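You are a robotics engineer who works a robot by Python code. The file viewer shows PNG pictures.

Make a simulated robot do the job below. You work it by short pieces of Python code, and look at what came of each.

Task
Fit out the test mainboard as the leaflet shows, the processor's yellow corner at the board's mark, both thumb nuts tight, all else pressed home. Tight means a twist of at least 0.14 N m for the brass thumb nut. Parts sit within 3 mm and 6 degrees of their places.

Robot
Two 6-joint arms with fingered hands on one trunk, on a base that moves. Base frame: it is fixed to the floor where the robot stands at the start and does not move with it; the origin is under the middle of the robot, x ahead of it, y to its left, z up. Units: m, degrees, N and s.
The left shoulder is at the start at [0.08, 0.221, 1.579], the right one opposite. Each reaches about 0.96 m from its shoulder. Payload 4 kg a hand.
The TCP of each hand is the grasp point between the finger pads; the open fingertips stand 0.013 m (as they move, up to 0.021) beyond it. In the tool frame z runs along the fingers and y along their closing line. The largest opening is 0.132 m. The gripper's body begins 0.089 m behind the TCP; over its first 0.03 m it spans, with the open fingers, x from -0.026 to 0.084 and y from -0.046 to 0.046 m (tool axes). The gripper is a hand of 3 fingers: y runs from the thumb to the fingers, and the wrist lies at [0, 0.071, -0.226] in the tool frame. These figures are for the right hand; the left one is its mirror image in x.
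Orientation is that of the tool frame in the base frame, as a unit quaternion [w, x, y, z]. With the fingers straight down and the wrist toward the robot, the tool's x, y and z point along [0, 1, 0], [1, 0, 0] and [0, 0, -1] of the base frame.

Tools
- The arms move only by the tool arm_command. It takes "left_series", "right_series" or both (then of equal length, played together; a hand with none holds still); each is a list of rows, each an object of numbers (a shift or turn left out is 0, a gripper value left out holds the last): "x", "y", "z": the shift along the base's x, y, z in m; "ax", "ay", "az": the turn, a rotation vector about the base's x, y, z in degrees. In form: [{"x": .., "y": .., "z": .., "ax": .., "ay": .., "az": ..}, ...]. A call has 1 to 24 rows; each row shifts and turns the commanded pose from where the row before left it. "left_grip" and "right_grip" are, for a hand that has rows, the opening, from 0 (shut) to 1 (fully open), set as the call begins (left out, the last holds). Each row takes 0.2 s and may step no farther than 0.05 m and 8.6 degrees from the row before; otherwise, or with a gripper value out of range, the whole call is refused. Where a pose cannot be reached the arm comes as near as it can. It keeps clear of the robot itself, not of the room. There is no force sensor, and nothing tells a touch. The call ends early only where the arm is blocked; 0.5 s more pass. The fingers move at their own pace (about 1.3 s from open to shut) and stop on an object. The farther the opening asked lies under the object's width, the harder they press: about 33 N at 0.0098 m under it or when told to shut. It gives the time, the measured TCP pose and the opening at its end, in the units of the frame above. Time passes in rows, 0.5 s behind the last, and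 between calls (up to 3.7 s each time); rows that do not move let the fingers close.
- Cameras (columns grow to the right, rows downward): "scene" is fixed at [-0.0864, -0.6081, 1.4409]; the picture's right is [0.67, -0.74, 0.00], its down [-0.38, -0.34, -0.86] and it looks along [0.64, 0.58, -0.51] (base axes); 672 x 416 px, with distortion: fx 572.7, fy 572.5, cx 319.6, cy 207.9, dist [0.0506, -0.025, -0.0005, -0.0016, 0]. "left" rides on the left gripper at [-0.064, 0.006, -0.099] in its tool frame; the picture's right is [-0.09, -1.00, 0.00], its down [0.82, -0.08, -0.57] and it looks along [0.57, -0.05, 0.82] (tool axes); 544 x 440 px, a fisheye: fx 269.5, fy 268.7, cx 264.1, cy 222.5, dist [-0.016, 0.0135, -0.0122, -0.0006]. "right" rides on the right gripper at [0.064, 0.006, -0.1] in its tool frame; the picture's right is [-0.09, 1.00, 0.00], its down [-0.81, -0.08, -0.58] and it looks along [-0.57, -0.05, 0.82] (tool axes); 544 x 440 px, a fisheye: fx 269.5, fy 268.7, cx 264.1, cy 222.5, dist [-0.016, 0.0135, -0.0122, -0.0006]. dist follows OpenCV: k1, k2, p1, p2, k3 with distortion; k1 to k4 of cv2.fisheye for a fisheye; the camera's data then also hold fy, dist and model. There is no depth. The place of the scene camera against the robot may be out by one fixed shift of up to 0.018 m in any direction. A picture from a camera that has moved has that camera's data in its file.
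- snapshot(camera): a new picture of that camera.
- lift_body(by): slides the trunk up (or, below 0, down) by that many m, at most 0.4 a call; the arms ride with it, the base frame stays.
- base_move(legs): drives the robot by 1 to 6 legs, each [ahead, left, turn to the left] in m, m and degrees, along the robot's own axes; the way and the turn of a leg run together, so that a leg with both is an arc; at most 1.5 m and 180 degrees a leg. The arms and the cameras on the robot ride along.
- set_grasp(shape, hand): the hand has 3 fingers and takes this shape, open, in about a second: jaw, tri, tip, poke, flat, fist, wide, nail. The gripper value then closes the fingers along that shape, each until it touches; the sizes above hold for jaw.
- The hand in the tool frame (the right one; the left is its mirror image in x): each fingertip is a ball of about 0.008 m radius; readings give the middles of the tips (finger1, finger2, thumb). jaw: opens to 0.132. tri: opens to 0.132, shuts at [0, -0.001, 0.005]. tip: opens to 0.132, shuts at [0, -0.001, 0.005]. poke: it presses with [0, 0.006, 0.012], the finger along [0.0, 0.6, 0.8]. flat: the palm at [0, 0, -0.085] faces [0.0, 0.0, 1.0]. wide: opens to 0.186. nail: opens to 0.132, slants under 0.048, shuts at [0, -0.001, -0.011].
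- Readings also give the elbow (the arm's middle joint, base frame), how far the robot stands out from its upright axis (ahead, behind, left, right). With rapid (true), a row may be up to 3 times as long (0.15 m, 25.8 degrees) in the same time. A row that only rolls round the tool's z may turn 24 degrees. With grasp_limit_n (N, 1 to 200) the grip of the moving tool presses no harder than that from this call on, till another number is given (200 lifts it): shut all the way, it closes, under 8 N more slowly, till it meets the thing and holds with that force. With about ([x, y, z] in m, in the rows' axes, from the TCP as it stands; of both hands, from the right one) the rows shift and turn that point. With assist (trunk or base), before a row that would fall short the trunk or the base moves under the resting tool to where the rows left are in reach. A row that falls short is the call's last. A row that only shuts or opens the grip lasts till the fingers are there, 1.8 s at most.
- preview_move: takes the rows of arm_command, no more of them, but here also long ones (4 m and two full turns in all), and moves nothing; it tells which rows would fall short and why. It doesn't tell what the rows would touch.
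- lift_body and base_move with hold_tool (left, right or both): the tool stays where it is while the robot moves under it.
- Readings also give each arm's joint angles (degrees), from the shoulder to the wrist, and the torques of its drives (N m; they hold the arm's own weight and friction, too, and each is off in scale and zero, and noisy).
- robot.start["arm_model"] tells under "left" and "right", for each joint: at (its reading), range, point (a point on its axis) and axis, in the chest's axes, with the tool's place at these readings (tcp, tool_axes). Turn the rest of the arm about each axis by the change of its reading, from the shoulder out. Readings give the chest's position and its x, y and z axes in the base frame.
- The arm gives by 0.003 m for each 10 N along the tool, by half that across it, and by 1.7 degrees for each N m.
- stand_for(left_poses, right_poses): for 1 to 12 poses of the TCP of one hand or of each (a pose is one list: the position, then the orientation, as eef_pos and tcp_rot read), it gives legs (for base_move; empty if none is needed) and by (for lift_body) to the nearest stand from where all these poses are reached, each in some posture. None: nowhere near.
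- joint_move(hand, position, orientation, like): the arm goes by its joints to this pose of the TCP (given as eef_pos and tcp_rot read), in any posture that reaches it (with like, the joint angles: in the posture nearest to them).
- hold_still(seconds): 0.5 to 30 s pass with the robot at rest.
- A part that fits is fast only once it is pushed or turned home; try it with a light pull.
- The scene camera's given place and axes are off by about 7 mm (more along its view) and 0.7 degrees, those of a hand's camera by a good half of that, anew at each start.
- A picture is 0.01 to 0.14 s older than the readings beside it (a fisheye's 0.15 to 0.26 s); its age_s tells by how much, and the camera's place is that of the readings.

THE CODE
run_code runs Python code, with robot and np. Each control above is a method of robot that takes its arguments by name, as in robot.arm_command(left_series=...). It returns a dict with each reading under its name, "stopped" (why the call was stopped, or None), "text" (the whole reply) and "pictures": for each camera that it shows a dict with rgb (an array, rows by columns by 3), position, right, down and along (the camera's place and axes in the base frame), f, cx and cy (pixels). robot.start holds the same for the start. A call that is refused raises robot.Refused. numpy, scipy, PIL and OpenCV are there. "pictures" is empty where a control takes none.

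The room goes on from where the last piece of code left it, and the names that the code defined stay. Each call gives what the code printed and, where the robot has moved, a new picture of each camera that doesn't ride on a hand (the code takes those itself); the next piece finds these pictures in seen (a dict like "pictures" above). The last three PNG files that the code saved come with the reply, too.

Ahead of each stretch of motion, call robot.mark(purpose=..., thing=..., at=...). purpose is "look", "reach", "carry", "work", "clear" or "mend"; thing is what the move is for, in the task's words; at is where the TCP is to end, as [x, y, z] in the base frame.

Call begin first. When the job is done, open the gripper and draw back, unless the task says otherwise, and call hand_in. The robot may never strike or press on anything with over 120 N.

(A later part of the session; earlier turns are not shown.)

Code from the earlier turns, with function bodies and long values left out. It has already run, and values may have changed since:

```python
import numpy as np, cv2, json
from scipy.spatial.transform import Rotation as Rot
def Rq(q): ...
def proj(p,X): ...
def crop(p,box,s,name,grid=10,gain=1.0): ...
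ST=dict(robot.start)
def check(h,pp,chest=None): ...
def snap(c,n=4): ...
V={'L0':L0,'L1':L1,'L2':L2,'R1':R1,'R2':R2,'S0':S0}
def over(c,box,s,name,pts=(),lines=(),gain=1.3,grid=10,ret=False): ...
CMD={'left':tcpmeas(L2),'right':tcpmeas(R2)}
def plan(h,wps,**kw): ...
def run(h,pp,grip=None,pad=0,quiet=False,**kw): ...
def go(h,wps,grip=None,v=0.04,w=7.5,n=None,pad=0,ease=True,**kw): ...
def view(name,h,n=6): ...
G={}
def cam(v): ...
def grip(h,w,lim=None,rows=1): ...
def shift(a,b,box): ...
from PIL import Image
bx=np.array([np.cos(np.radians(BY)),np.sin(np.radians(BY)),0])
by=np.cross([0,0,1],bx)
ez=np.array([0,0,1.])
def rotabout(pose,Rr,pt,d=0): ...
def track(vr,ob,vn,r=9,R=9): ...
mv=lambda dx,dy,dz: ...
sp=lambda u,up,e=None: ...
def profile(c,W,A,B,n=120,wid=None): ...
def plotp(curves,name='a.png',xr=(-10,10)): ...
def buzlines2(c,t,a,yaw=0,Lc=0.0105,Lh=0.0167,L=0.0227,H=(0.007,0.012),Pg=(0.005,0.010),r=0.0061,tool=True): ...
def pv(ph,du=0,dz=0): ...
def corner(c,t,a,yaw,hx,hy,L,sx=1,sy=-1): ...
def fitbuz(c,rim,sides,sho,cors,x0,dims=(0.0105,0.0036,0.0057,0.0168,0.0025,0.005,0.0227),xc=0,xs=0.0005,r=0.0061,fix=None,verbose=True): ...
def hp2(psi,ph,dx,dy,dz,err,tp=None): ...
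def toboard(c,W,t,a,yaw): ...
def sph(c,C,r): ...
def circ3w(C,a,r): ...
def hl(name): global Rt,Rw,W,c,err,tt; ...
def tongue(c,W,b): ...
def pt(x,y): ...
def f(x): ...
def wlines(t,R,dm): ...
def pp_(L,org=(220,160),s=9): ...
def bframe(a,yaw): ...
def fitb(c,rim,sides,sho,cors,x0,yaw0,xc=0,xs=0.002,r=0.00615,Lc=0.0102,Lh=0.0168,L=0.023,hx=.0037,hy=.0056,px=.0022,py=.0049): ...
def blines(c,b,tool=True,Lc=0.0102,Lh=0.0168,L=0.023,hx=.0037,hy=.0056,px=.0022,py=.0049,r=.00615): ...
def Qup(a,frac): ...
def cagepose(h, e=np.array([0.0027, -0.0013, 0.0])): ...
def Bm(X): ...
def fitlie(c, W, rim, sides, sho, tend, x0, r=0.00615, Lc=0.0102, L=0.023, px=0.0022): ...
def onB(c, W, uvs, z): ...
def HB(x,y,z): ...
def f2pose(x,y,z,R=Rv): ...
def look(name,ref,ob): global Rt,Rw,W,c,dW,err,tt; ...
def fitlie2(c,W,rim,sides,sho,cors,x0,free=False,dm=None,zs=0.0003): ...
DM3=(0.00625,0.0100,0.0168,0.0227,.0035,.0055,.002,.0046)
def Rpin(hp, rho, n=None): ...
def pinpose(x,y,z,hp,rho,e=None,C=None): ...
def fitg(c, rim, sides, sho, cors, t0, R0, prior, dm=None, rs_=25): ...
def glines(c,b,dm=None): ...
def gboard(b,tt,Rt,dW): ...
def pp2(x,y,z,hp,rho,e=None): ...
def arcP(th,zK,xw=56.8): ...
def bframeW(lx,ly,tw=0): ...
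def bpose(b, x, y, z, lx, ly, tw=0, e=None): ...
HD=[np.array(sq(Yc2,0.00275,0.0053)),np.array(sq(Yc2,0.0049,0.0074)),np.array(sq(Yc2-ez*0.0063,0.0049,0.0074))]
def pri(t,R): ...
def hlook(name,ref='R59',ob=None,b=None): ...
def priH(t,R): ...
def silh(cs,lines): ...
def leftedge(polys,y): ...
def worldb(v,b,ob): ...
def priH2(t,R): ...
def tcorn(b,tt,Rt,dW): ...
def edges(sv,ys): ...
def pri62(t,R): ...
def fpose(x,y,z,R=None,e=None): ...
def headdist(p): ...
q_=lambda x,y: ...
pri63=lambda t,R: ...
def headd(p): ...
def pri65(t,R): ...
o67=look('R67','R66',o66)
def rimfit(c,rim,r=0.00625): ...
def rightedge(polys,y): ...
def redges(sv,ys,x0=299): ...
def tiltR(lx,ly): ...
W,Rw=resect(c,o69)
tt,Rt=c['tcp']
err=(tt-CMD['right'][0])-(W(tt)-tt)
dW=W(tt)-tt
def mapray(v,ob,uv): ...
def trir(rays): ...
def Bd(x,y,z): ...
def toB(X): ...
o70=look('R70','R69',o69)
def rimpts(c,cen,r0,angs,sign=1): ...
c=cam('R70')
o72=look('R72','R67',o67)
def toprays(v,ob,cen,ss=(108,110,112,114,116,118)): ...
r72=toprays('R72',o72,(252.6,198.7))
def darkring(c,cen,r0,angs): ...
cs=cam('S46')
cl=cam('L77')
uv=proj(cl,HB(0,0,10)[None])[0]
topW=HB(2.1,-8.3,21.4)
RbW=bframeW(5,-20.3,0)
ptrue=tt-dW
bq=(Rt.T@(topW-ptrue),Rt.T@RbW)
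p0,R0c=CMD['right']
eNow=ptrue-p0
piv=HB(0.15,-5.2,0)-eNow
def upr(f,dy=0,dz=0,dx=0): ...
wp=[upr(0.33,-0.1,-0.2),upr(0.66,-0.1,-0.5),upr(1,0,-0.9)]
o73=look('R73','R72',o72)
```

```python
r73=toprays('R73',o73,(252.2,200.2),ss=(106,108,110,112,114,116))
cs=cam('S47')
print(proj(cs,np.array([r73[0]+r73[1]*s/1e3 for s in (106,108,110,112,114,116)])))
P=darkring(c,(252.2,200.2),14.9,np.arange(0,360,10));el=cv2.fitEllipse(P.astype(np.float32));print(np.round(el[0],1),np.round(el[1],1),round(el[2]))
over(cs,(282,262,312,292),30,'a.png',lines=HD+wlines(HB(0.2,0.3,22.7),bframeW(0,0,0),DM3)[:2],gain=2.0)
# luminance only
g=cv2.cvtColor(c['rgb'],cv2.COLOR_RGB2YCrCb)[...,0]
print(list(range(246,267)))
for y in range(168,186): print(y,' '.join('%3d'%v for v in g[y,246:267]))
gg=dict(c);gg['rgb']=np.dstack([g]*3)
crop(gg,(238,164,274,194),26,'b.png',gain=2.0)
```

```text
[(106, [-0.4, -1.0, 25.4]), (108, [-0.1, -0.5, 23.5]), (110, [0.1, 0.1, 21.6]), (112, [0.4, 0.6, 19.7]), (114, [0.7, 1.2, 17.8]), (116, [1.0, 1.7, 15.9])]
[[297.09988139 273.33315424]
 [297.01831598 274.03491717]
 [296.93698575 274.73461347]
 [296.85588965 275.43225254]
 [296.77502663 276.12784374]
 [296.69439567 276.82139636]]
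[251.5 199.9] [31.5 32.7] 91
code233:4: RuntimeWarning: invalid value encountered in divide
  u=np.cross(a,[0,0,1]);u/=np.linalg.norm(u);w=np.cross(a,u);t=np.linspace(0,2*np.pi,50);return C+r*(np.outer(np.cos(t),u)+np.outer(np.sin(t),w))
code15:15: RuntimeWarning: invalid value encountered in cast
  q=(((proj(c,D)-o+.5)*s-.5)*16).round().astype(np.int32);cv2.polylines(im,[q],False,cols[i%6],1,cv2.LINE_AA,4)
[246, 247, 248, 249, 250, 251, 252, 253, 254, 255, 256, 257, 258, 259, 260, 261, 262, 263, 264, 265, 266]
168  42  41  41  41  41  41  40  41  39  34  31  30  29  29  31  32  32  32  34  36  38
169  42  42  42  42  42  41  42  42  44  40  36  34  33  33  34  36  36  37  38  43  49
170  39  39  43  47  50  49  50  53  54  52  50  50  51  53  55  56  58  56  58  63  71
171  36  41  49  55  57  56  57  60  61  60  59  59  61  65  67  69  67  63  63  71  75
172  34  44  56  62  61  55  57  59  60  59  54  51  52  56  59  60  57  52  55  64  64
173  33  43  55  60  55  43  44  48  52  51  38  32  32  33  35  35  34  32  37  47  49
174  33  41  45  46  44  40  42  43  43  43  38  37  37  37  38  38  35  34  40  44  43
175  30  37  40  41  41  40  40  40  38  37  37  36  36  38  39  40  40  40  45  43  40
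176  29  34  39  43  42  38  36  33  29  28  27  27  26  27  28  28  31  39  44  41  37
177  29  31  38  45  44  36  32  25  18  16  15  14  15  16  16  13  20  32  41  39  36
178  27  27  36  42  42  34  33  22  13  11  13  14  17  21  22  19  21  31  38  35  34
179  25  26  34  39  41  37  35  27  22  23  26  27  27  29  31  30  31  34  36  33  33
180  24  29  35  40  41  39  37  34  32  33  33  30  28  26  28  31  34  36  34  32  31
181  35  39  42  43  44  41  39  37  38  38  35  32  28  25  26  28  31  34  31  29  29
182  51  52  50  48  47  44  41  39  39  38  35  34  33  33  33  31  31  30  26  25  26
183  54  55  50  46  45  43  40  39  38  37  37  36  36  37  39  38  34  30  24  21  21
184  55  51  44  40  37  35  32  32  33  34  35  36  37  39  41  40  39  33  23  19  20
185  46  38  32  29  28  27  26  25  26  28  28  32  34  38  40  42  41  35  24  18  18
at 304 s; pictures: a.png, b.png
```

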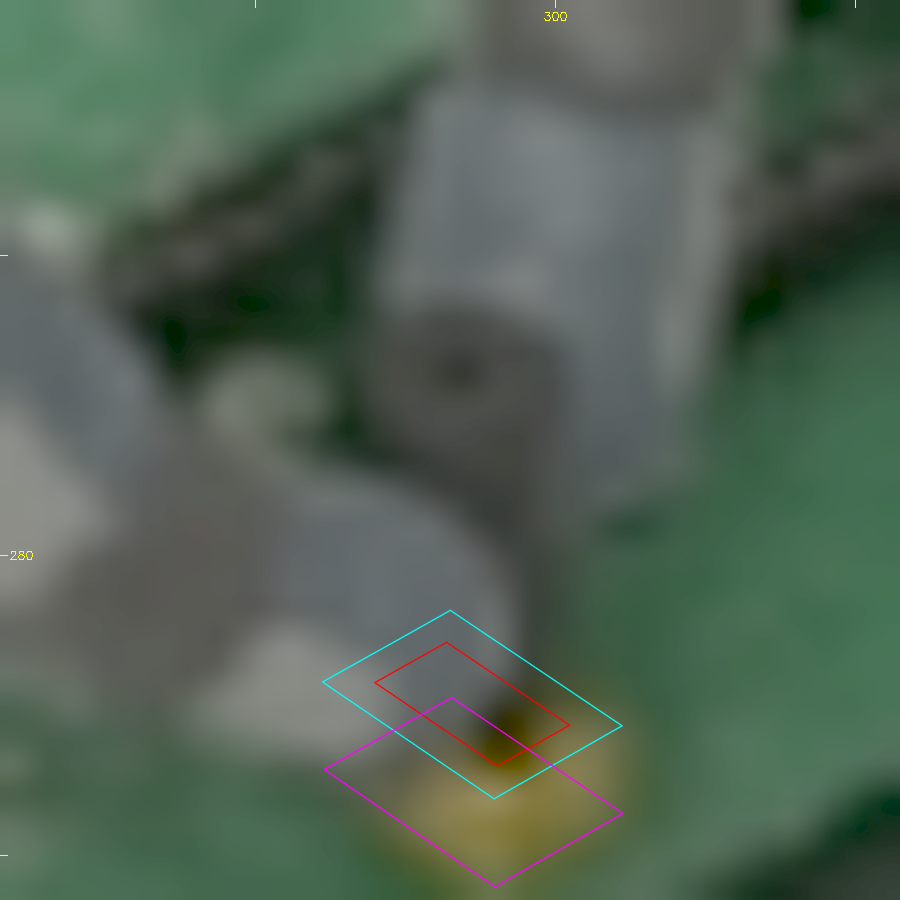

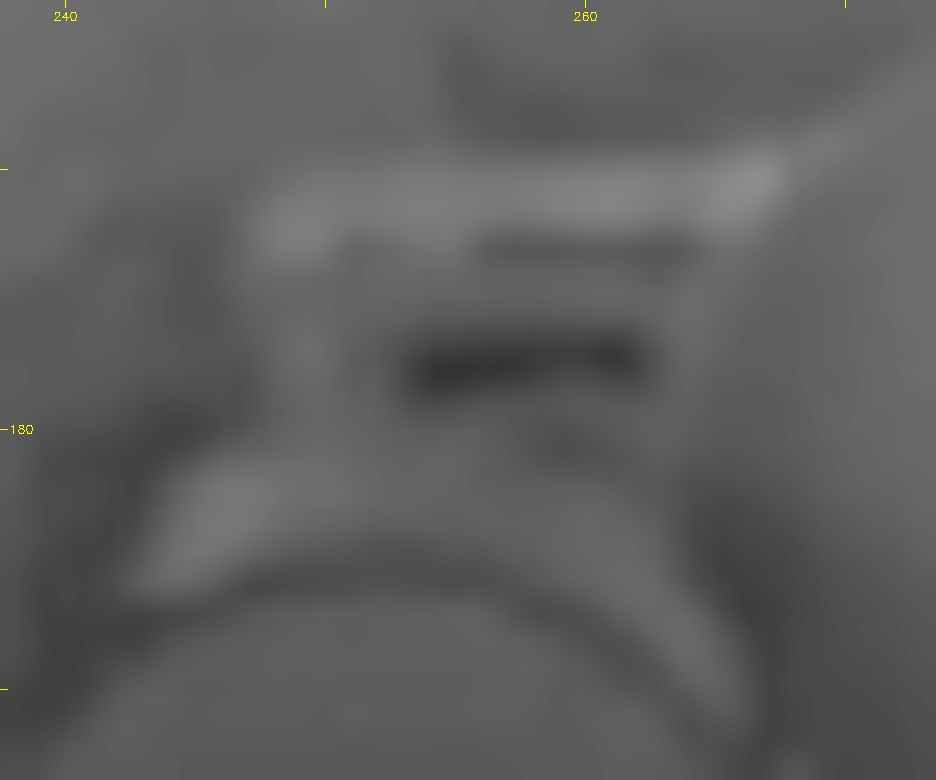

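```python
import linecache
ks=sorted([k for k in linecache.cache if k.startswith('code')],key=lambda s:int(s[4:]) if s[4:].isdigit() else 0)
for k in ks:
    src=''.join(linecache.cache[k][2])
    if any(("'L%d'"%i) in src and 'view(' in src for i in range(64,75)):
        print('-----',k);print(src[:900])
ims=[]
for v in ['R25','R27','R50','R53','R54','R55','R56','R59']:
    c_=cam(v);uv=proj(c_,HB(0,0,-1)[None])[0];x0,y0=int(uv[0])-22,int(uv[1])-22
    im=cv2.resize(c_['rgb'][max(y0,0):y0+44,max(x0,0):x0+44],(308,308),interpolation=cv2.INTER_CUBIC);im=np.ascontiguousarray((255*(im/255.)**(1/1.8)).astype(np.uint8));cv2.putText(im,v,(3,14),0,.5,(255,255,0),1);ims.append(im)
Image.fromarray(np.vstack([np.hstack(ims[:4]),np.hstack(ims[4:])])).save('a.png')
```

```text
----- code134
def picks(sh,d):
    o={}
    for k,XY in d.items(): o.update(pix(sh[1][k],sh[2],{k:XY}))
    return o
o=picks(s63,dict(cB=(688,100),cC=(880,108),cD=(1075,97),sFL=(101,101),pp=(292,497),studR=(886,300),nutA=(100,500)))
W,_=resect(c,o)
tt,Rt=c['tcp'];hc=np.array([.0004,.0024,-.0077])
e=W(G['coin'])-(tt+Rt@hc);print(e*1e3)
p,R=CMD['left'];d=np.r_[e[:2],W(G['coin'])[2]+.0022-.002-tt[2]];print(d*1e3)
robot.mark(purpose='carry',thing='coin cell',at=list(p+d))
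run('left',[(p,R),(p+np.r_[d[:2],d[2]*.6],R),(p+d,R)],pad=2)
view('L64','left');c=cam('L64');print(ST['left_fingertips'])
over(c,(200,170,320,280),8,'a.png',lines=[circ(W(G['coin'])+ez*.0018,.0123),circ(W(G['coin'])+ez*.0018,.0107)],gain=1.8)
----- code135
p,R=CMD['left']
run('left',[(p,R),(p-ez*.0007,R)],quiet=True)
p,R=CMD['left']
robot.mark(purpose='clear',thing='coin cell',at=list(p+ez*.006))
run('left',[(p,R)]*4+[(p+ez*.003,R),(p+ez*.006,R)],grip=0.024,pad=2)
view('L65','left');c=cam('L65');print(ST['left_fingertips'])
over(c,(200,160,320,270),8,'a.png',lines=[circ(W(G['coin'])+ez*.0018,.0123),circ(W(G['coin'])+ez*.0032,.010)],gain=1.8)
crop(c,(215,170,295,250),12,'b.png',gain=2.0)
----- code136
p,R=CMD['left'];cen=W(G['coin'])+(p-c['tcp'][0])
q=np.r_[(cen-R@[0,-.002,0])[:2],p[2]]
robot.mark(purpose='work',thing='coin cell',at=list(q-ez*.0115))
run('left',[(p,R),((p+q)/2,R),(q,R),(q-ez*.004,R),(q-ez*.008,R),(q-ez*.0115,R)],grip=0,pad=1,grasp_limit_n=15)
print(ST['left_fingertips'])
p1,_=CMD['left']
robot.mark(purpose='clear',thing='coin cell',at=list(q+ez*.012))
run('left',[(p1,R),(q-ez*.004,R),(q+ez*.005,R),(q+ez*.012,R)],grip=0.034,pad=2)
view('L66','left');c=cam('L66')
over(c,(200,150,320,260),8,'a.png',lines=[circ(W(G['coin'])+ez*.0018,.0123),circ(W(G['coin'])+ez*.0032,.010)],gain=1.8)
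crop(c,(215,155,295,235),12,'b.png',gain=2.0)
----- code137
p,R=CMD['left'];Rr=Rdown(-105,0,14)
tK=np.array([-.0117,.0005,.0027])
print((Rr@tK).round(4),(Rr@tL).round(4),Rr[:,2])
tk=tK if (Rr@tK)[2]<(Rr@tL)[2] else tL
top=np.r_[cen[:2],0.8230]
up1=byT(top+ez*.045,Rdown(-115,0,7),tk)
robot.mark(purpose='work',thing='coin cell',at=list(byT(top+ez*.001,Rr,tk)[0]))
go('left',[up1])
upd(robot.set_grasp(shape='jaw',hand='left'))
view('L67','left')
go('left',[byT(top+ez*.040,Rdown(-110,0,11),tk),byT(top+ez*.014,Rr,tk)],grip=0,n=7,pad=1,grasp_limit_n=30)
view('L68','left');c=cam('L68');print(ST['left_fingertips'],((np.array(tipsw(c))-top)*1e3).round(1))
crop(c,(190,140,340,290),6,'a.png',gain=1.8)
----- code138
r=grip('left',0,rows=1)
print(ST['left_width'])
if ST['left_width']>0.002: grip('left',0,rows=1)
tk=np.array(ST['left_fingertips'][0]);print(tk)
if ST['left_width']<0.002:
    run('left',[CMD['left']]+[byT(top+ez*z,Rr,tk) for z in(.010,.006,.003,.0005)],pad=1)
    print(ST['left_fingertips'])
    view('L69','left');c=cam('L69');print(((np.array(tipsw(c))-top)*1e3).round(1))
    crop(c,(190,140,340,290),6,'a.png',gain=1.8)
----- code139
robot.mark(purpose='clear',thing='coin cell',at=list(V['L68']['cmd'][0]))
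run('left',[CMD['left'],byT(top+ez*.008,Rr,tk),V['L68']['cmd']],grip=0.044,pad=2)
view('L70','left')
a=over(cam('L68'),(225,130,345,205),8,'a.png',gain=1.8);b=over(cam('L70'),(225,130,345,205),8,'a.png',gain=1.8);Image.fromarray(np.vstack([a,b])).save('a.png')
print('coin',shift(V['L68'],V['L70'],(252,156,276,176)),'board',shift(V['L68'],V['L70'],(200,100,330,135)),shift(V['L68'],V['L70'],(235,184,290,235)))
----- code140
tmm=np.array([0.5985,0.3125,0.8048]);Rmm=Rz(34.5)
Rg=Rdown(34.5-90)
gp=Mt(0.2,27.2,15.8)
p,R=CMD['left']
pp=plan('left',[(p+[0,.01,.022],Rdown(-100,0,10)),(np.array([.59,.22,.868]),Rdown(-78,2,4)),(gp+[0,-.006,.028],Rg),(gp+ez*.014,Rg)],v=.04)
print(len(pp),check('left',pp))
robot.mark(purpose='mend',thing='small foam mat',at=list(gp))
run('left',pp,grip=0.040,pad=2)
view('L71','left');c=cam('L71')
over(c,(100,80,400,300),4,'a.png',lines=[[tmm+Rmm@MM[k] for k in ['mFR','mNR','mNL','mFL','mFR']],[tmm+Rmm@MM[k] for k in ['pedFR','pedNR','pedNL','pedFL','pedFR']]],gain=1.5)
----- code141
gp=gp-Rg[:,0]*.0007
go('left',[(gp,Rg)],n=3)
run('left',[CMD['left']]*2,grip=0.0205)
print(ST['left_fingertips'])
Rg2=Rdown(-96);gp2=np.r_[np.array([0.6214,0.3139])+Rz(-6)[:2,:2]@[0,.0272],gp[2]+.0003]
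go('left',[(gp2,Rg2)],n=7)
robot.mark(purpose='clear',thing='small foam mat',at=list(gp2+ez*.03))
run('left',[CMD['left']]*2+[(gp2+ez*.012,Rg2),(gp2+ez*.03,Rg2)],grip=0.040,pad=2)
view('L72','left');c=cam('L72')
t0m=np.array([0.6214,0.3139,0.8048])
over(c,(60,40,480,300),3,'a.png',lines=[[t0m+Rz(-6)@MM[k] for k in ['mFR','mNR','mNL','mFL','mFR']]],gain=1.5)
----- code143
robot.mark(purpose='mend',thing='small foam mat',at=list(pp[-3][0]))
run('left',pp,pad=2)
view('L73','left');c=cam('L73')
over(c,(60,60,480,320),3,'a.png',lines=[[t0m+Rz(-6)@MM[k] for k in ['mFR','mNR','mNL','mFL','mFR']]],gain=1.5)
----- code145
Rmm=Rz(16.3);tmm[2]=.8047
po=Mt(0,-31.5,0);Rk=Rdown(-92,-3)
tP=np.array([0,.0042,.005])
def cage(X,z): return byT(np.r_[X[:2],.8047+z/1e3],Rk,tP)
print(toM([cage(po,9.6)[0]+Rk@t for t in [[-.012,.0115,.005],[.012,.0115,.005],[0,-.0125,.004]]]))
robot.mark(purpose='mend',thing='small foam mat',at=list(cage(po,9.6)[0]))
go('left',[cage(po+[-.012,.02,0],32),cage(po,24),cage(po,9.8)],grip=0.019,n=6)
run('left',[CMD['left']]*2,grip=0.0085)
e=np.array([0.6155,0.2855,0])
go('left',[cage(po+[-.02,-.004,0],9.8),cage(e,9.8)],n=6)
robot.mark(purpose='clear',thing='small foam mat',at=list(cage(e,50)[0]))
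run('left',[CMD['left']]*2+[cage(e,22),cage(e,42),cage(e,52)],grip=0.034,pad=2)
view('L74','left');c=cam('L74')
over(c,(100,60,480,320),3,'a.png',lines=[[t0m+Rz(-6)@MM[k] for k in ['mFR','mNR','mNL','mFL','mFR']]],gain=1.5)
at 304 s; pictures: a.png
```

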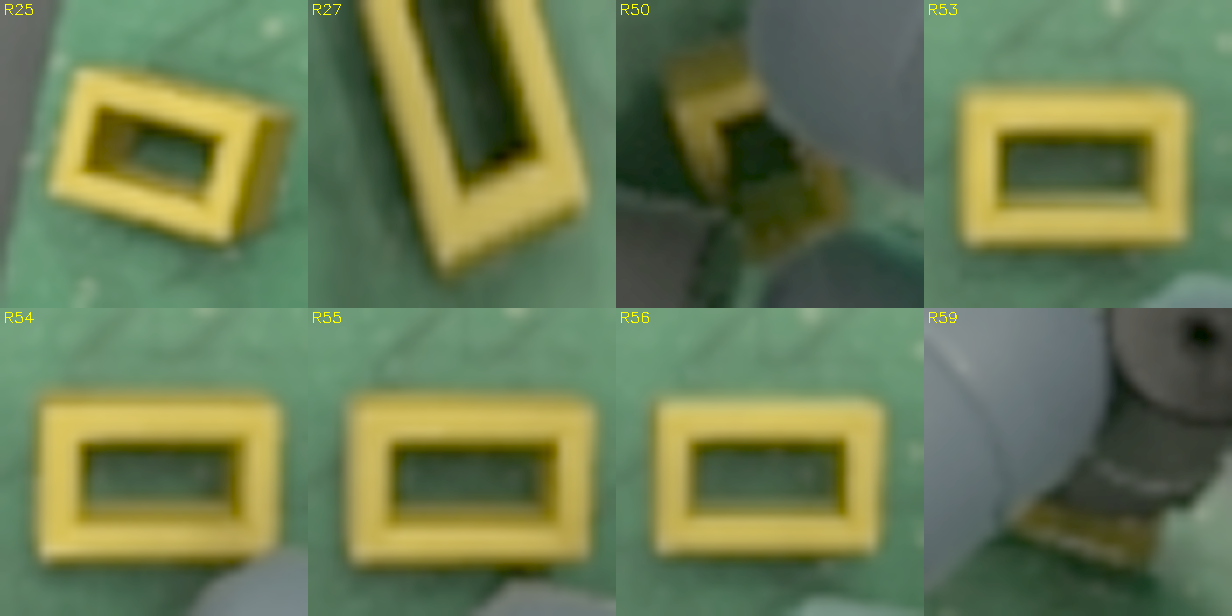

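```python
robot.mark(purpose='work',thing='buzzer',at=[round(float(a),4) for a in CMD['right'][0]])
grip('right',0.016,rows=3)
o74=look('R74','R73',o73)
V['S48']=snap('scene',20); G['dv_S48']=G['dv_S0']
crop(c,(215,150,305,235),11,'b.png',gain=2.2)
crop(cam('S48'),(282,262,312,292),30,'c.png',gain=2.0)
```

```text
right t305.5 w 0.0156 tips [[0.0127, 0.016, 0.0058], [-0.0128, 0.0158, 0.0043], [0.0002, -0.0176, 0.0042]] at [0.4582, -0.0507, 0.8419] stopped None
t [ 0.4584 -0.0509  0.8427] ypr [ 0.04  0.17 -0.08] sd [0.17 0.18 0.38] [0.15 0.19 0.09] rms px 0.36
world seen shifted by mm [0.3  0.07 0.87] {'hsL': [0.1, -0.1], 'sFR': [-0.1, -0.2], 'cC': [0.2, 0.1], 'r1n': [0.1, -0.4], 'r2n': [-0.6, -0.0], 'wNR': [1.0, 0.1], 'wNL': [-0.6, 0.7]}
err [ 2.65 -0.81 -1.17] tips [[-15.8, -6.6, 13.0], [-16.1, 18.5, 8.0], [17.4, 6.8, 13.2]]
at 306 s; pictures: scene, b.png, c.png
```

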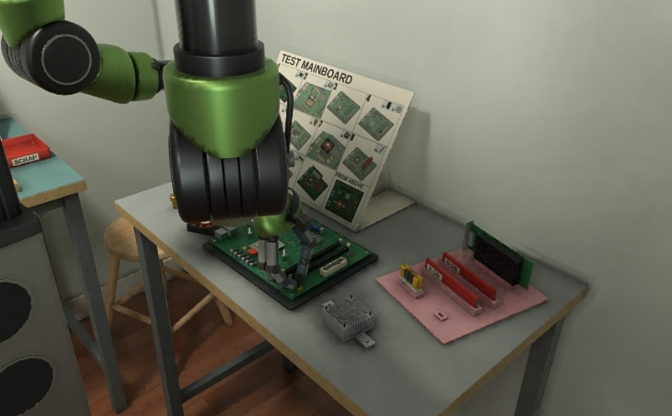

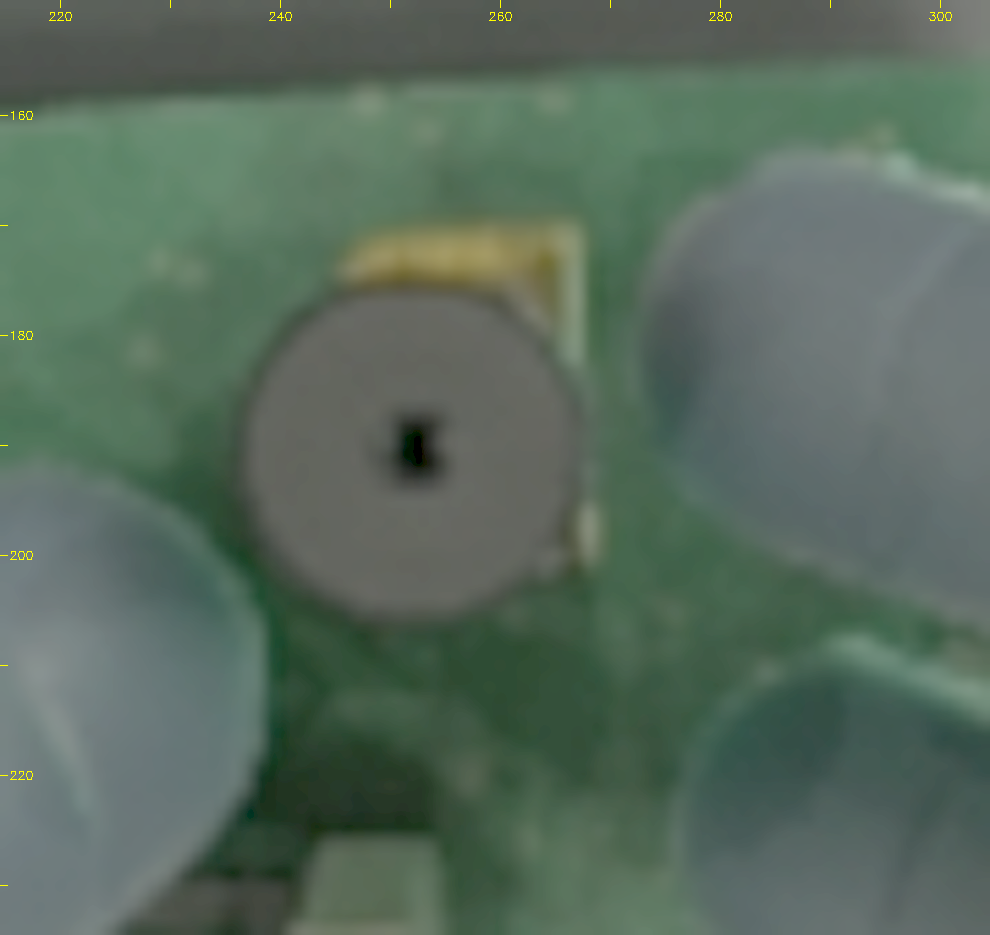

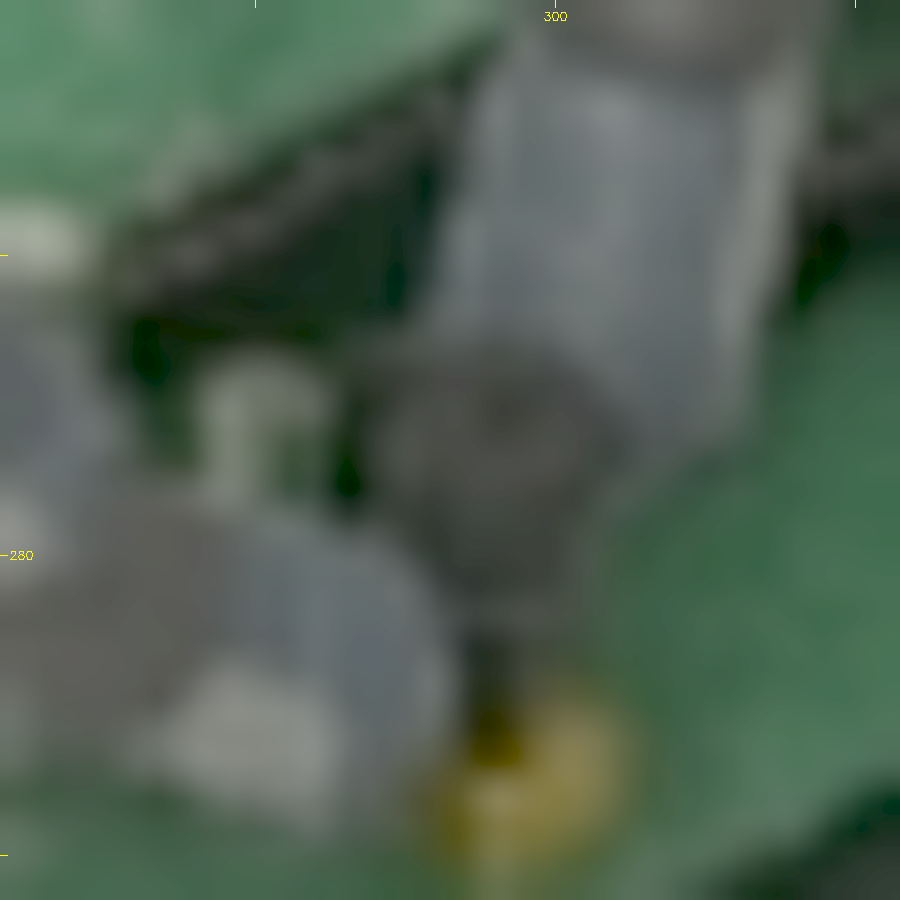

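```python
view('R75','right');print(shift(V['R74'],V['R75'],(232,170,272,210)))
V['S49']=snap('scene',30); G['dv_S49']=G['dv_S0']
o75=look('R75','R74',o74)
P=darkring(c,(252.0,190.5),15.2,np.arange(0,360,10));el=cv2.fitEllipse(P.astype(np.float32));print(np.round(el[0],1),np.round(el[1],1),round(el[2]))
r75=toprays('R75',o75,(252.0,190.5),ss=(106,108,110,112,114,116))
cs=cam('S49')
print(proj(cs,np.array([r75[0]+r75[1]*s/1e3 for s in (106,108,110,112,114,116)])))
g=cv2.cvtColor(cs['rgb'],cv2.COLOR_RGB2YCrCb)[...,0]
print('   ',list(range(292,305)))
for y in range(270,292): print(y,' '.join('%3d'%v for v in g[y,292:305]))
Rb=bframeW(0.5,-11,0)
over(cs,(282,262,312,292),30,'a.png',lines=HD[:2]+wlines(HB(0.3,-4.5,22.3),Rb,DM3),gain=2.0)
crop(cs,(282,262,312,292),30,'c.png',gain=2.0)
```

```text
(array([-0.02, -0.02], dtype=float32), 1.0)
t [ 0.4584 -0.0509  0.8426] ypr [ 0.04  0.17 -0.09] sd [0.17 0.18 0.38] [0.15 0.19 0.09] rms px 0.36
world seen shifted by mm [0.3  0.07 0.87] {'hsL': [0.1, -0.1], 'sFR': [-0.1, -0.2], 'cC': [0.2, 0.1], 'r1n': [0.1, -0.4], 'r2n': [-0.5, -0.0], 'wNR': [1.1, 0.1], 'wNL': [-0.6, 0.7]}
err [ 2.64 -0.81 -1.16] tips [[-15.8, -6.6, 13.0], [-16.1, 18.5, 8.0], [17.4, 6.8, 13.2]]
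[252.6 189.7] [30.7 33.3] 155
[(106, [-0.7, -4.8, 24.4]), (108, [-0.4, -4.3, 22.5]), (110, [-0.1, -3.9, 20.5]), (112, [0.1, -3.4, 18.6]), (114, [0.4, -2.9, 16.7]), (116, [0.6, -2.5, 14.7])]
[[298.47711425 274.8679809 ]
 [298.42085296 275.59970852]
 [298.36474746 276.32933783]
 [298.30879707 277.05687815]
 [298.25300112 277.78233877]
 [298.19735897 278.50572893]]
    [292, 293, 294, 295, 296, 297, 298, 299, 300, 301, 302, 303, 304]
270   5   6   7   6  18  50  44  45  52  58  56  49  45
271   6   6   6   5  23  46  40  41  48  53  54  49  45
272   6   7   7  11  32  43  38  41  47  52  48  45  44
273   7  12  17  23  29  31  27  31  35  45  43  40  40
274  22  13  14  17  21  22  21  22  22  31  39  37  36
275  36  11   9  19  22  22  16  17  21  22  29  34  33
276  24   7  14  24  22  22  18  20  23  21  20  28  30
277  19   4  13  24  21  22  23  23  23  20  20  27  27
278  21   4  10  18  16  20  21  19  17  18  27  26  24
279  37  20  22  15  14  17  18  18  18  23  25  23  25
280  46  43  39  26  13  15  16  17  18  25  24  24  27
281  46  45  44  41  21  13  14  17  19  25  25  27  28
282  47  44  43  43  31  19  19  24  23  24  27  27  29
283  46  43  42  41  35  13  10  18  21  23  27  26  29
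284  50  42  41  42  46  15   9  19  23  24  27  26  29
285  63  44  40  40  44  15   9  21  34  35  31  27  28
286  73  52  40  40  37  15  10  27  48  54  41  30  29
287  73  48  38  34  30  23  24  38  58  59  45  31  30
288  57  40  36  29  26  35  60  59  58  56  42  31  32
289  45  33  31  28  25  31  52  53  50  45  36  33  34
290  33  28  26  25  25  30  51  45  39  33  34  40  39
291  30  29  26  25  24  30  43  37  33  33  38  41  34
at 306 s; pictures: a.png, c.png
```

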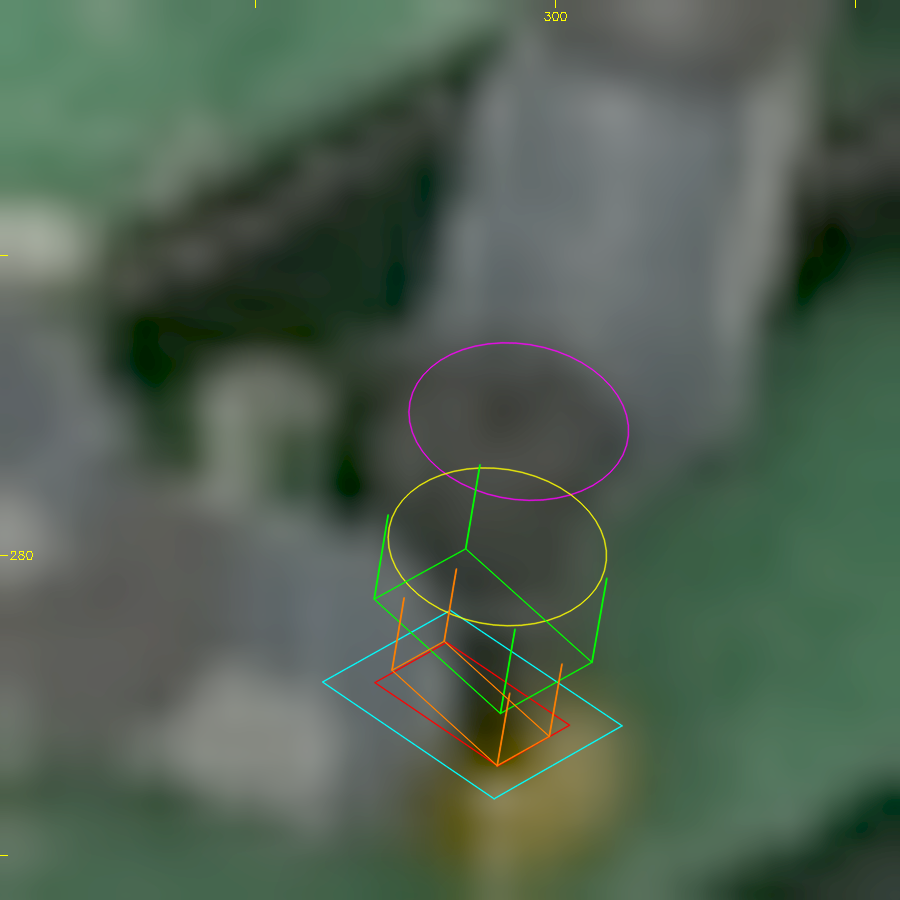

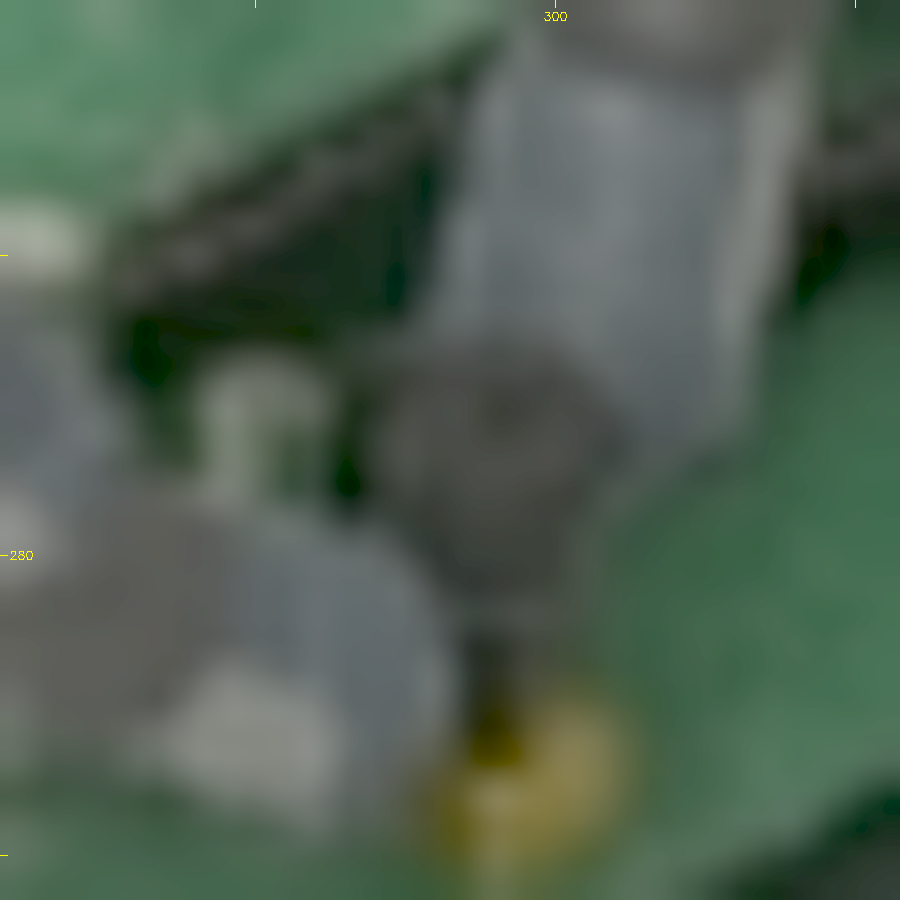

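```python
for v in ['L%d'%i for i in list(range(52,60))+[66,67,68,69,70]]:
    st=V[v]['st'];cm=V[v]['cmd'];p=np.array(st['left_eef_pos']);R=Rq(st['left_tcp_rot'])
    print(v,st['left_width'],st['left_fingertips'],'err tool',(R.T@(p-cm[0])*1e3).round(1),'world',((p-cm[0])*1e3).round(1),'rot',np.degrees(Rot.from_matrix(cm[1].T@R).as_rotvec()).round(2))
print(CMD['right'][1].round(3), ST['right_joint angles'])
```

```text
L52 0.0087 [[-0.0117, 0.0116, -0.0114], [0.0115, 0.0113, -0.0099], [0.0004, -0.0133, -0.0129]] err tool [ 0.8  0.9 -1.2] world [ 1.1 -0.2  1.2] rot [ 0.15 -0.07 -0.28]
L53 0.0074 [[-0.0121, 0.0115, -0.0105], [0.0113, 0.0108, -0.011], [0.0004, -0.0133, -0.0129]] err tool [1.7 0.7 0.3] world [ 1.8  0.5 -0.3] rot [ 0.07 -0.22 -0.28]
L54 0.0074 [[-0.0121, 0.0115, -0.0105], [0.0113, 0.0108, -0.011], [0.0004, -0.0133, -0.0129]] err tool [1.7 0.7 0.3] world [ 1.8  0.5 -0.3] rot [ 0.07 -0.22 -0.28]
L55 0.0002 [[-0.0122, 0.0041, -0.0125], [0.0113, 0.0039, -0.0109], [0.0, -0.006, -0.013]] err tool [ 0.5 -0.   0.6] world [ 0.5  0.1 -0.6] rot [ 0.01 -0.23 -0.27]
L56 0.0252 [[-0.0117, 0.0208, -0.0112], [0.0119, 0.0212, -0.0112], [0.0, -0.0221, -0.0124]] err tool [-0.2  1.3  1. ] world [ 0.6 -1.2 -1. ] rot [-0.04 -0.25  0.05]
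L57 0.0252 [[-0.0117, 0.0208, -0.0112], [0.0119, 0.0212, -0.0112], [0.0, -0.0221, -0.0124]] err tool [0.5 0.4 0.2] world [ 0.6 -0.  -0.2] rot [-0.04 -0.25  0.05]
L58 0.0252 [[-0.0117, 0.0208, -0.0112], [0.0119, 0.0212, -0.0112], [0.0, -0.0221, -0.0124]] err tool [-1.  -0.6 -1.8] world [0.  1.3 1.8] rot [ 0.22 -0.46 -0.21]
L59 0.0254 [[-0.0117, 0.0208, -0.0112], [0.0119, 0.0212, -0.0112], [-0.0003, -0.0209, -0.0132]] err tool [ 0.6 -1.9 -0.9] world [1.9 0.8 0.7] rot [ 0.37 -0.41 -0.2 ]
L66 0.0337 [[-0.0117, 0.0248, -0.0116], [0.0122, 0.0255, -0.011], [-0.0002, -0.0265, -0.0122]] err tool [ 1.3  0.8 -0.5] world [ 0.6 -1.5  0.5] rot [-0.03 -0.11 -0.09]
L67 0.1318 [[-0.0115, 0.0727, 0.0049], [0.0119, 0.0743, 0.0046], [-0.0002, -0.0734, 0.0043]] err tool [-0.1 -0.2 -0.3] world [-0.1  0.2  0.3] rot [-0.15 -0.27 -0.03]
L68 0.0774 [[-0.0115, 0.0444, 0.0058], [0.0119, 0.0474, 0.0052], [0.0, -0.0485, 0.0046]] err tool [ 0.9 -0.2 -0.2] world [ 0.8 -0.   0.4] rot [-0.26 -0.17 -0.09]
L69 0.0002 [[-0.0126, -0.0008, 0.0008], [0.0121, 0.0005, 0.0032], [-0.0002, 0.0035, -0.001]] err tool [ 2.9  2.  -6.3] world [ 0.8 -2.2  6.8] rot [-0.13 -0.08 -0.08]
L70 0.0441 [[-0.0117, 0.0289, 0.0046], [0.0122, 0.0299, 0.0056], [0.0001, -0.0308, 0.0049]] err tool [ 0.4 -0.5 -1.5] world [0.1 0.5 1.5] rot [-0.14 -0.31 -0.21]
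[[-0.064 -0.997  0.039]
 [-0.965  0.052 -0.255]
 [ 0.253 -0.054 -0.966]] [-53.1, -8.9, 0.0, 79.1, -49.1, -63.3, -108.6]
at 306 s; pictures: none, as the robot has not moved
```

```python
Rp=CMD['right'][1]; eN=err.copy()
tK=np.array([-.0117,.0005,.0027])
def fing(x,y,z,R=None,e=None,t=None):
    R=Rp if R is None else R
    return (HB(x,y,z)-R@(tK if t is None else t)-(eN if e is None else e),R)
robot.mark(purpose='reach',thing='buzzer',at=[round(float(a),4) for a in fing(-0.2,-3.4,34)[0]])
go('right',[mv(1.3,1.2,3),mv(1.8,2,14),mv(1.5,0,29)],n=3)
go('right',[fing(0,5,38.5),fing(-0.2,-5.5,37.5),fing(-0.2,-3.6,35)],grip=0,n=4,pad=3,grasp_limit_n=200)
o76=look('R76','R75',o75)
V['S50']=snap('scene',20); G['dv_S50']=G['dv_S0']
print(ST['right_fingertips'])
crop(c,(205,150,315,260),9,'b.png',gain=2.2)
crop(cam('S50'),(280,255,318,293),24,'c.png',gain=2.0)
```

```text
right t306.6 at [ 0.4588 -0.0522  0.8703] err mm [ 2.2 -1.9 -0.8] deg [ 0.01 -0.28  0.06] w 0.0156 q [-52.9, -10.7, 0.0, 86.1, -47.2, -66.6, -113.0] tau [-1.02, 3.6, -1.86, 9.44, -0.5, -0.18, 0.26] stopped None
right t308.2 at [ 0.456  -0.0728  0.8653] err mm [ 1.9 -0.8 -1.1] deg [-0.15 -0.11  0.04] w 0.0003 q [-50.5, -13.1, 0.0, 87.3, -47.6, -64.2, -113.7] tau [-0.54, 3.38, -2.28, 8.56, -0.62, -0.03, 0.34] stopped None
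t [ 0.4566 -0.0743  0.8651] ypr [ 0.02 -0.01  0.01] sd [0.25 0.3  0.56] [0.19 0.23 0.11] rms px 0.44
world seen shifted by mm [-0.02 -1.02 -0.17] {'hsL': [0.2, -0.2], 'sFR': [-0.1, -0.4], 'cC': [0.2, 0.1], 'r1n': [-0.3, -0.5], 'r2n': [-0.1, -0.1], 'wNR': [1.3, 0.9], 'wNL': [-0.4, 0.6]}
err [ 2.51 -0.28 -0.91] tips [[0.7, -25.7, 42.0], [1.9, -3.0, 34.7], [-2.1, -13.3, 41.5]]
[[0.0119, -0.0003, 0.0019], [-0.0119, -0.0017, 0.0034], [-0.0003, 0.0022, -0.0009]]
at 308 s; pictures: scene, b.png, c.png
```

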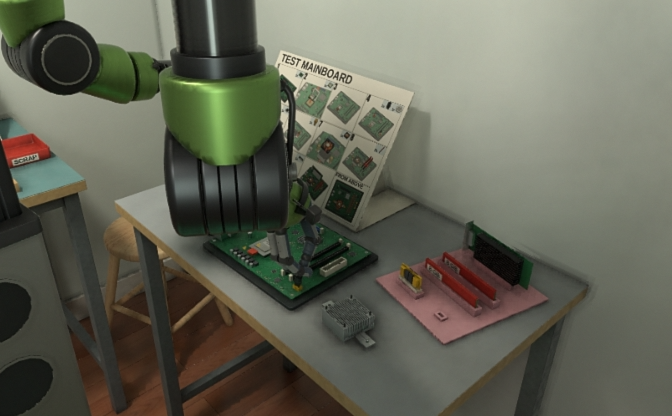

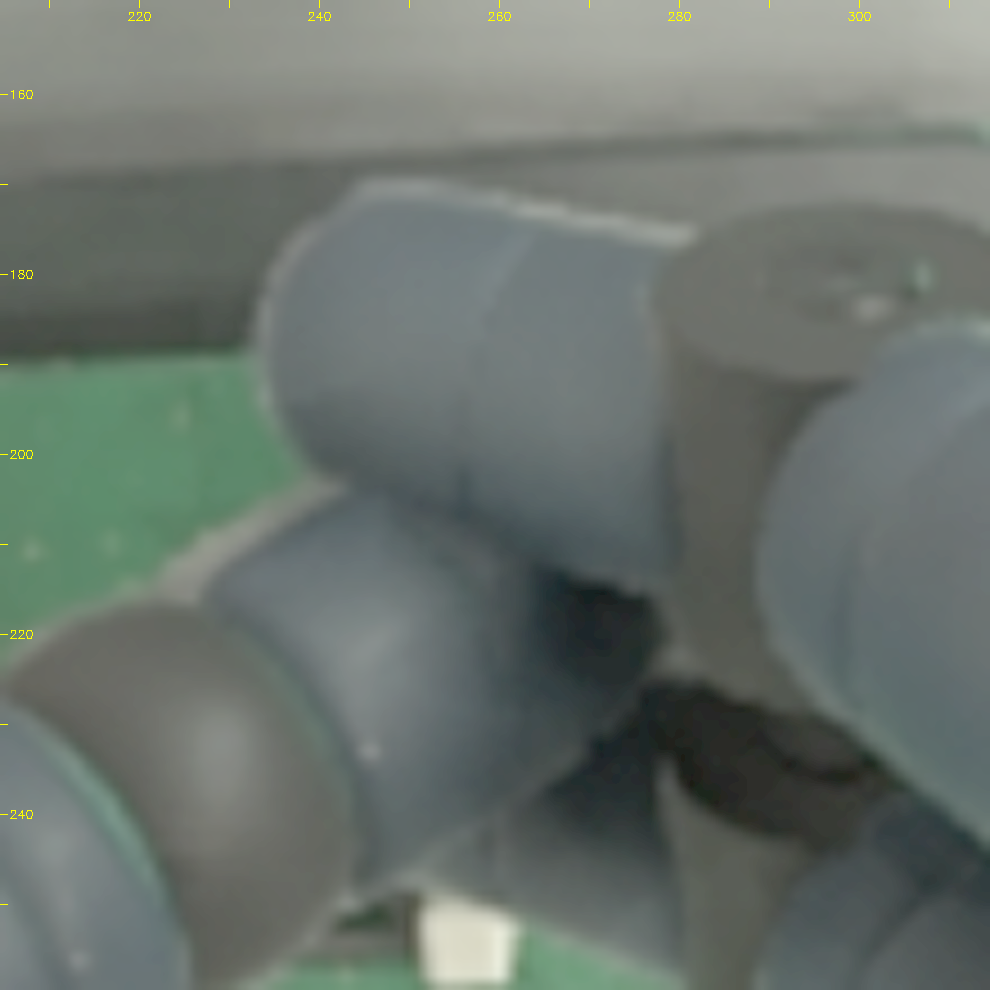

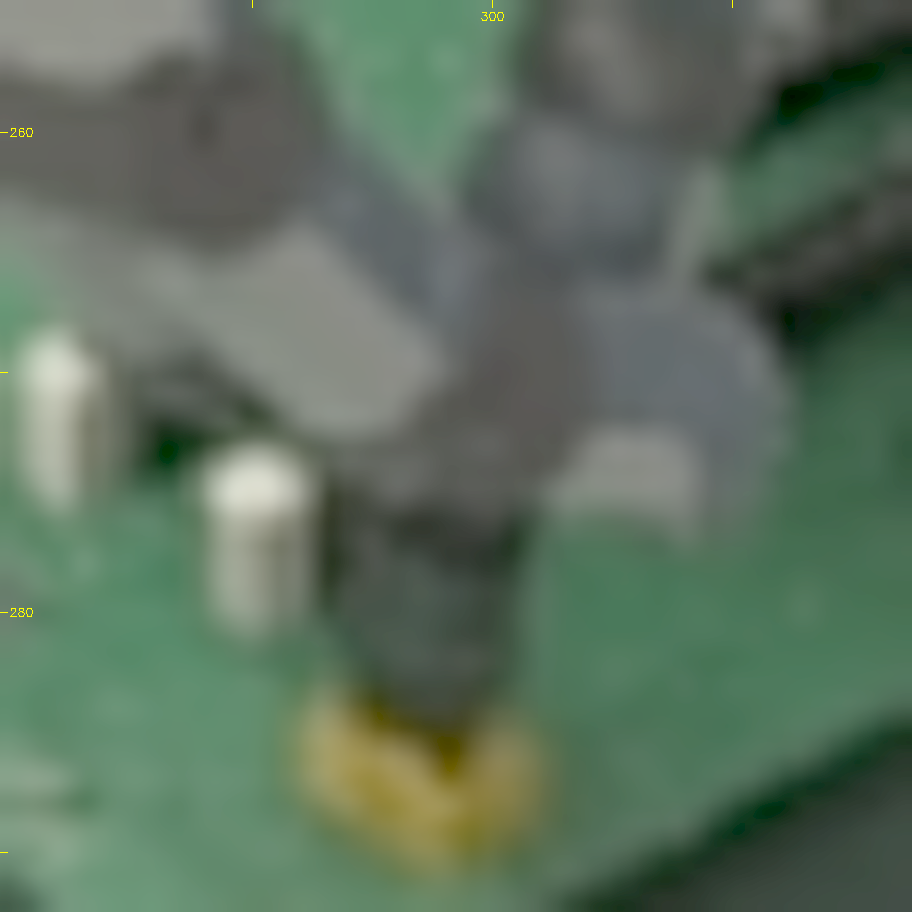

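```python
V['S51']=snap('scene',40); G['dv_S51']=G['dv_S0']
for k in ('S49','S51'):
    g=cv2.cvtColor(V[k]['rgb'],cv2.COLOR_RGB2YCrCb)[...,0]
    print(k,' ',' '.join('%3d'%v for v in range(291,306)))
    for y in range(274,289): print(y,' ',' '.join('%3d'%v for v in g[y,291:306]))
cs=cam('S51')
a=over(cs,(284,266,310,292),19,'a.png',lines=wlines(HB(-0.2,-4.4,22.8),bframeW(-0.5,-10.5,0),DM3),gain=2.0)
b=over(cs,(284,266,310,292),19,'a.png',lines=wlines(HB(0.1,-0.2,22.8),bframeW(0.1,-0.1,0),DM3),gain=2.0)
c_=over(cs,(284,266,310,292),19,'a.png',gain=2.0);d_=over(cam('S49'),(284,266,310,292),19,'a.png',gain=2.0)
Image.fromarray(np.vstack([np.hstack([a,b]),np.hstack([c_,d_])])).save('a.png')
```

```text
S49   291 292 293 294 295 296 297 298 299 300 301 302 303 304 305
274    36  22  13  14  17  21  22  21  22  22  31  39  37  36  38
275    45  36  11   9  19  22  22  16  17  21  22  29  34  33  37
276    30  24   7  14  24  22  22  18  20  23  21  20  28  30  32
277    23  19   4  13  24  21  22  23  23  23  20  20  27  27  21
278    27  21   4  10  18  16  20  21  19  17  18  27  26  24  25
279    48  37  20  22  15  14  17  18  18  18  23  25  23  25  27
280    45  46  43  39  26  13  15  16  17  18  25  24  24  27  27
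281    41  46  45  44  41  21  13  14  17  19  25  25  27  28  28
282    40  47  44  43  43  31  19  19  24  23  24  27  27  29  32
283    39  46  43  42  41  35  13  10  18  21  23  27  26  29  32
284    47  50  42  41  42  46  15   9  19  23  24  27  26  29  31
285    70  63  44  40  40  44  15   9  21  34  35  31  27  28  31
286    73  73  52  40  40  37  15  10  27  48  54  41  30  29  33
287    71  73  48  38  34  30  23  24  38  58  59  45  31  30  33
288    60  57  40  36  29  26  35  60  59  58  56  42  31  32  34
S51   291 292 293 294 295 296 297 298 299 300 301 302 303 304 305
274   134  76  38  40  40  44  41  33  33  32  31  32  45  68  74
275   168 101  30  22  30  41  34  29  32  31  32  42  65  72  73
276   103  66  19  17  21  20  15  16  21  24  20  31  53  53  51
277    63  52  16  18  26  16  14  14  15  13  11  32  43  44  43
278    61  54  15  16  26  25  24  15  13  11  17  37  40  43  44
279    63  54  18  23  26  25  28  24  21  18  24  42  43  41  44
280    61  49  26  25  25  25  28  24  20  18  28  43  43  43  44
281    50  43  37  26  26  28  28  23  20  20  28  43  44  44  45
282    45  42  43  32  24  27  30  26  26  24  28  42  44  45  48
283    55  47  54  39  20  21  21  21  20  21  32  42  43  45  48
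284    59  60  74  49  23  20  20  21  20  29  38  42  42  43  42
285    61  72  91  72  47  32  22  17  24  44  50  43  39  39  41
286    59  71  91  88  78  76  54  25  36  61  62  49  40  38  42
287    59  70  88  82  74  84  81  52  54  64  61  48  38  38  40
288    56  59  68  76  68  73  85  82  64  60  56  45  37  38  40
at 308 s; pictures: a.png
```

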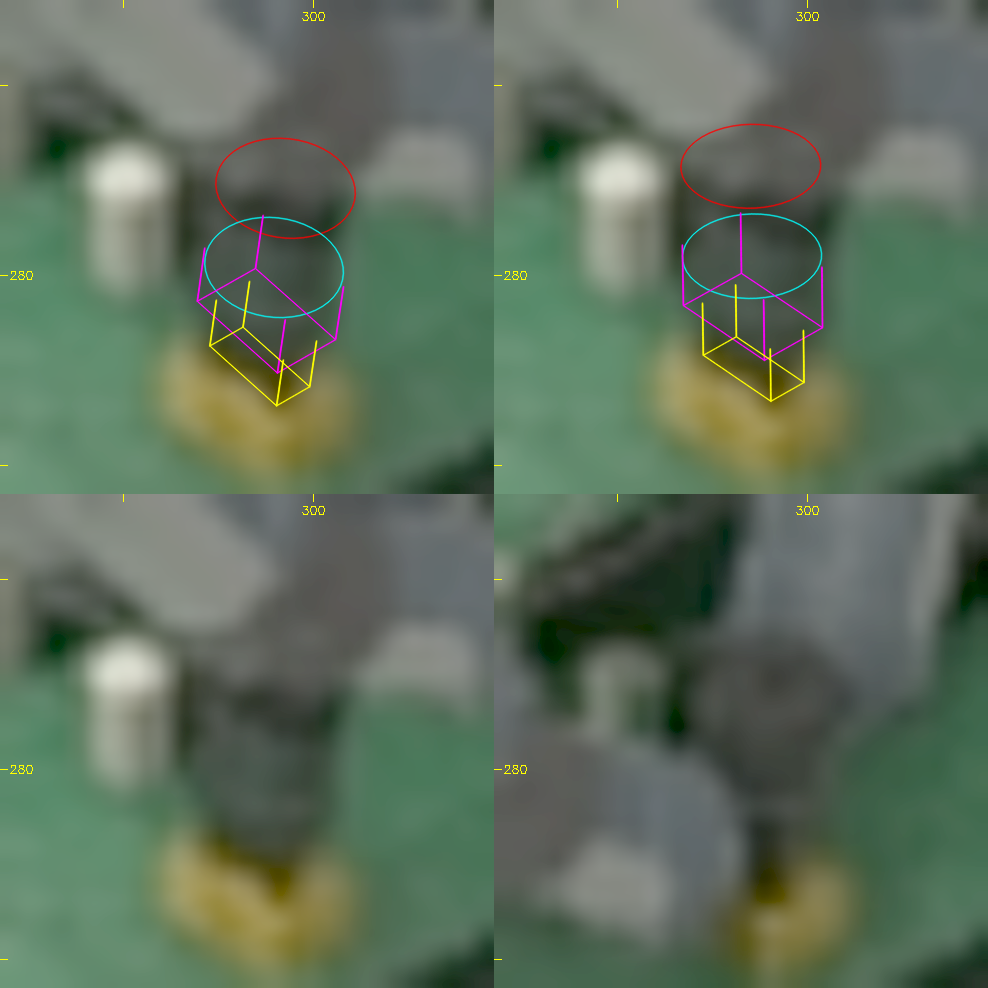

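```python
robot.mark(purpose='work',thing='buzzer',at=[round(float(a),4) for a in mv(-2.7,4.3,-20)[0]])
run('right',[CMD['right'],mv(-2.3,-0.3,-1.7),mv(-2.4,-0.2,-4.3),mv(-2.4,1.9,-6.0),mv(-2.4,4.0,-7.5)],pad=2)
o77=look('R77','R76',o76)
V['S52']=snap('scene',30); G['dv_S52']=G['dv_S0']
print(ST['right_fingertips'])
cs=cam('S52')
a=over(cs,(284,266,310,292),19,'a.png',lines=wlines(HB(0.1,-0.2,22.8),bframeW(0.1,-0.1,0),DM3),gain=2.0)
b=over(cs,(284,266,310,292),19,'a.png',lines=wlines(HB(0.1,-0.2,16.9),bframeW(0.1,-0.1,0),DM3),gain=2.0)
c_=over(cs,(284,266,310,292),19,'a.png',gain=2.0);d_=over(cam('S51'),(284,266,310,292),19,'a.png',gain=2.0)
Image.fromarray(np.vstack([np.hstack([a,b]),np.hstack([c_,d_])])).save('a.png')
```

```text
right t309.5 at [ 0.4554 -0.0678  0.8592] err mm [3.4 0.  0.3] deg [ 0.01 -0.28  0.06] w 0.0003 q [-51.4, -12.4, 0.0, 85.5, -48.1, -64.0, -112.1] tau [-1.38, 3.01, -2.7, 7.51, -0.13, 0.02, 0.36] stopped None
t [ 0.4559 -0.0671  0.8583] ypr [ 0.03 -0.09 -0.05] sd [0.26 0.29 0.68] [0.19 0.25 0.1 ] rms px 0.39
world seen shifted by mm [ 0.44  0.24 -0.84] {'hsL': [0.1, -0.4], 'sFR': [0.0, -0.2], 'cC': [0.1, 0.2], 'r2n': [-0.4, -0.4], 'wNR': [1.3, 0.5], 'wNL': [-0.3, 0.3]}
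err [3.01 0.19 1.09] tips [[-1.3, -21.2, 36.5], [2.1, 2.5, 32.4], [-4.1, -8.7, 36.0]]
[[0.0119, -0.0003, 0.0019], [-0.012, -0.0041, 0.0002], [-0.0003, 0.0022, -0.0009]]
at 310 s; pictures: scene, a.png
```

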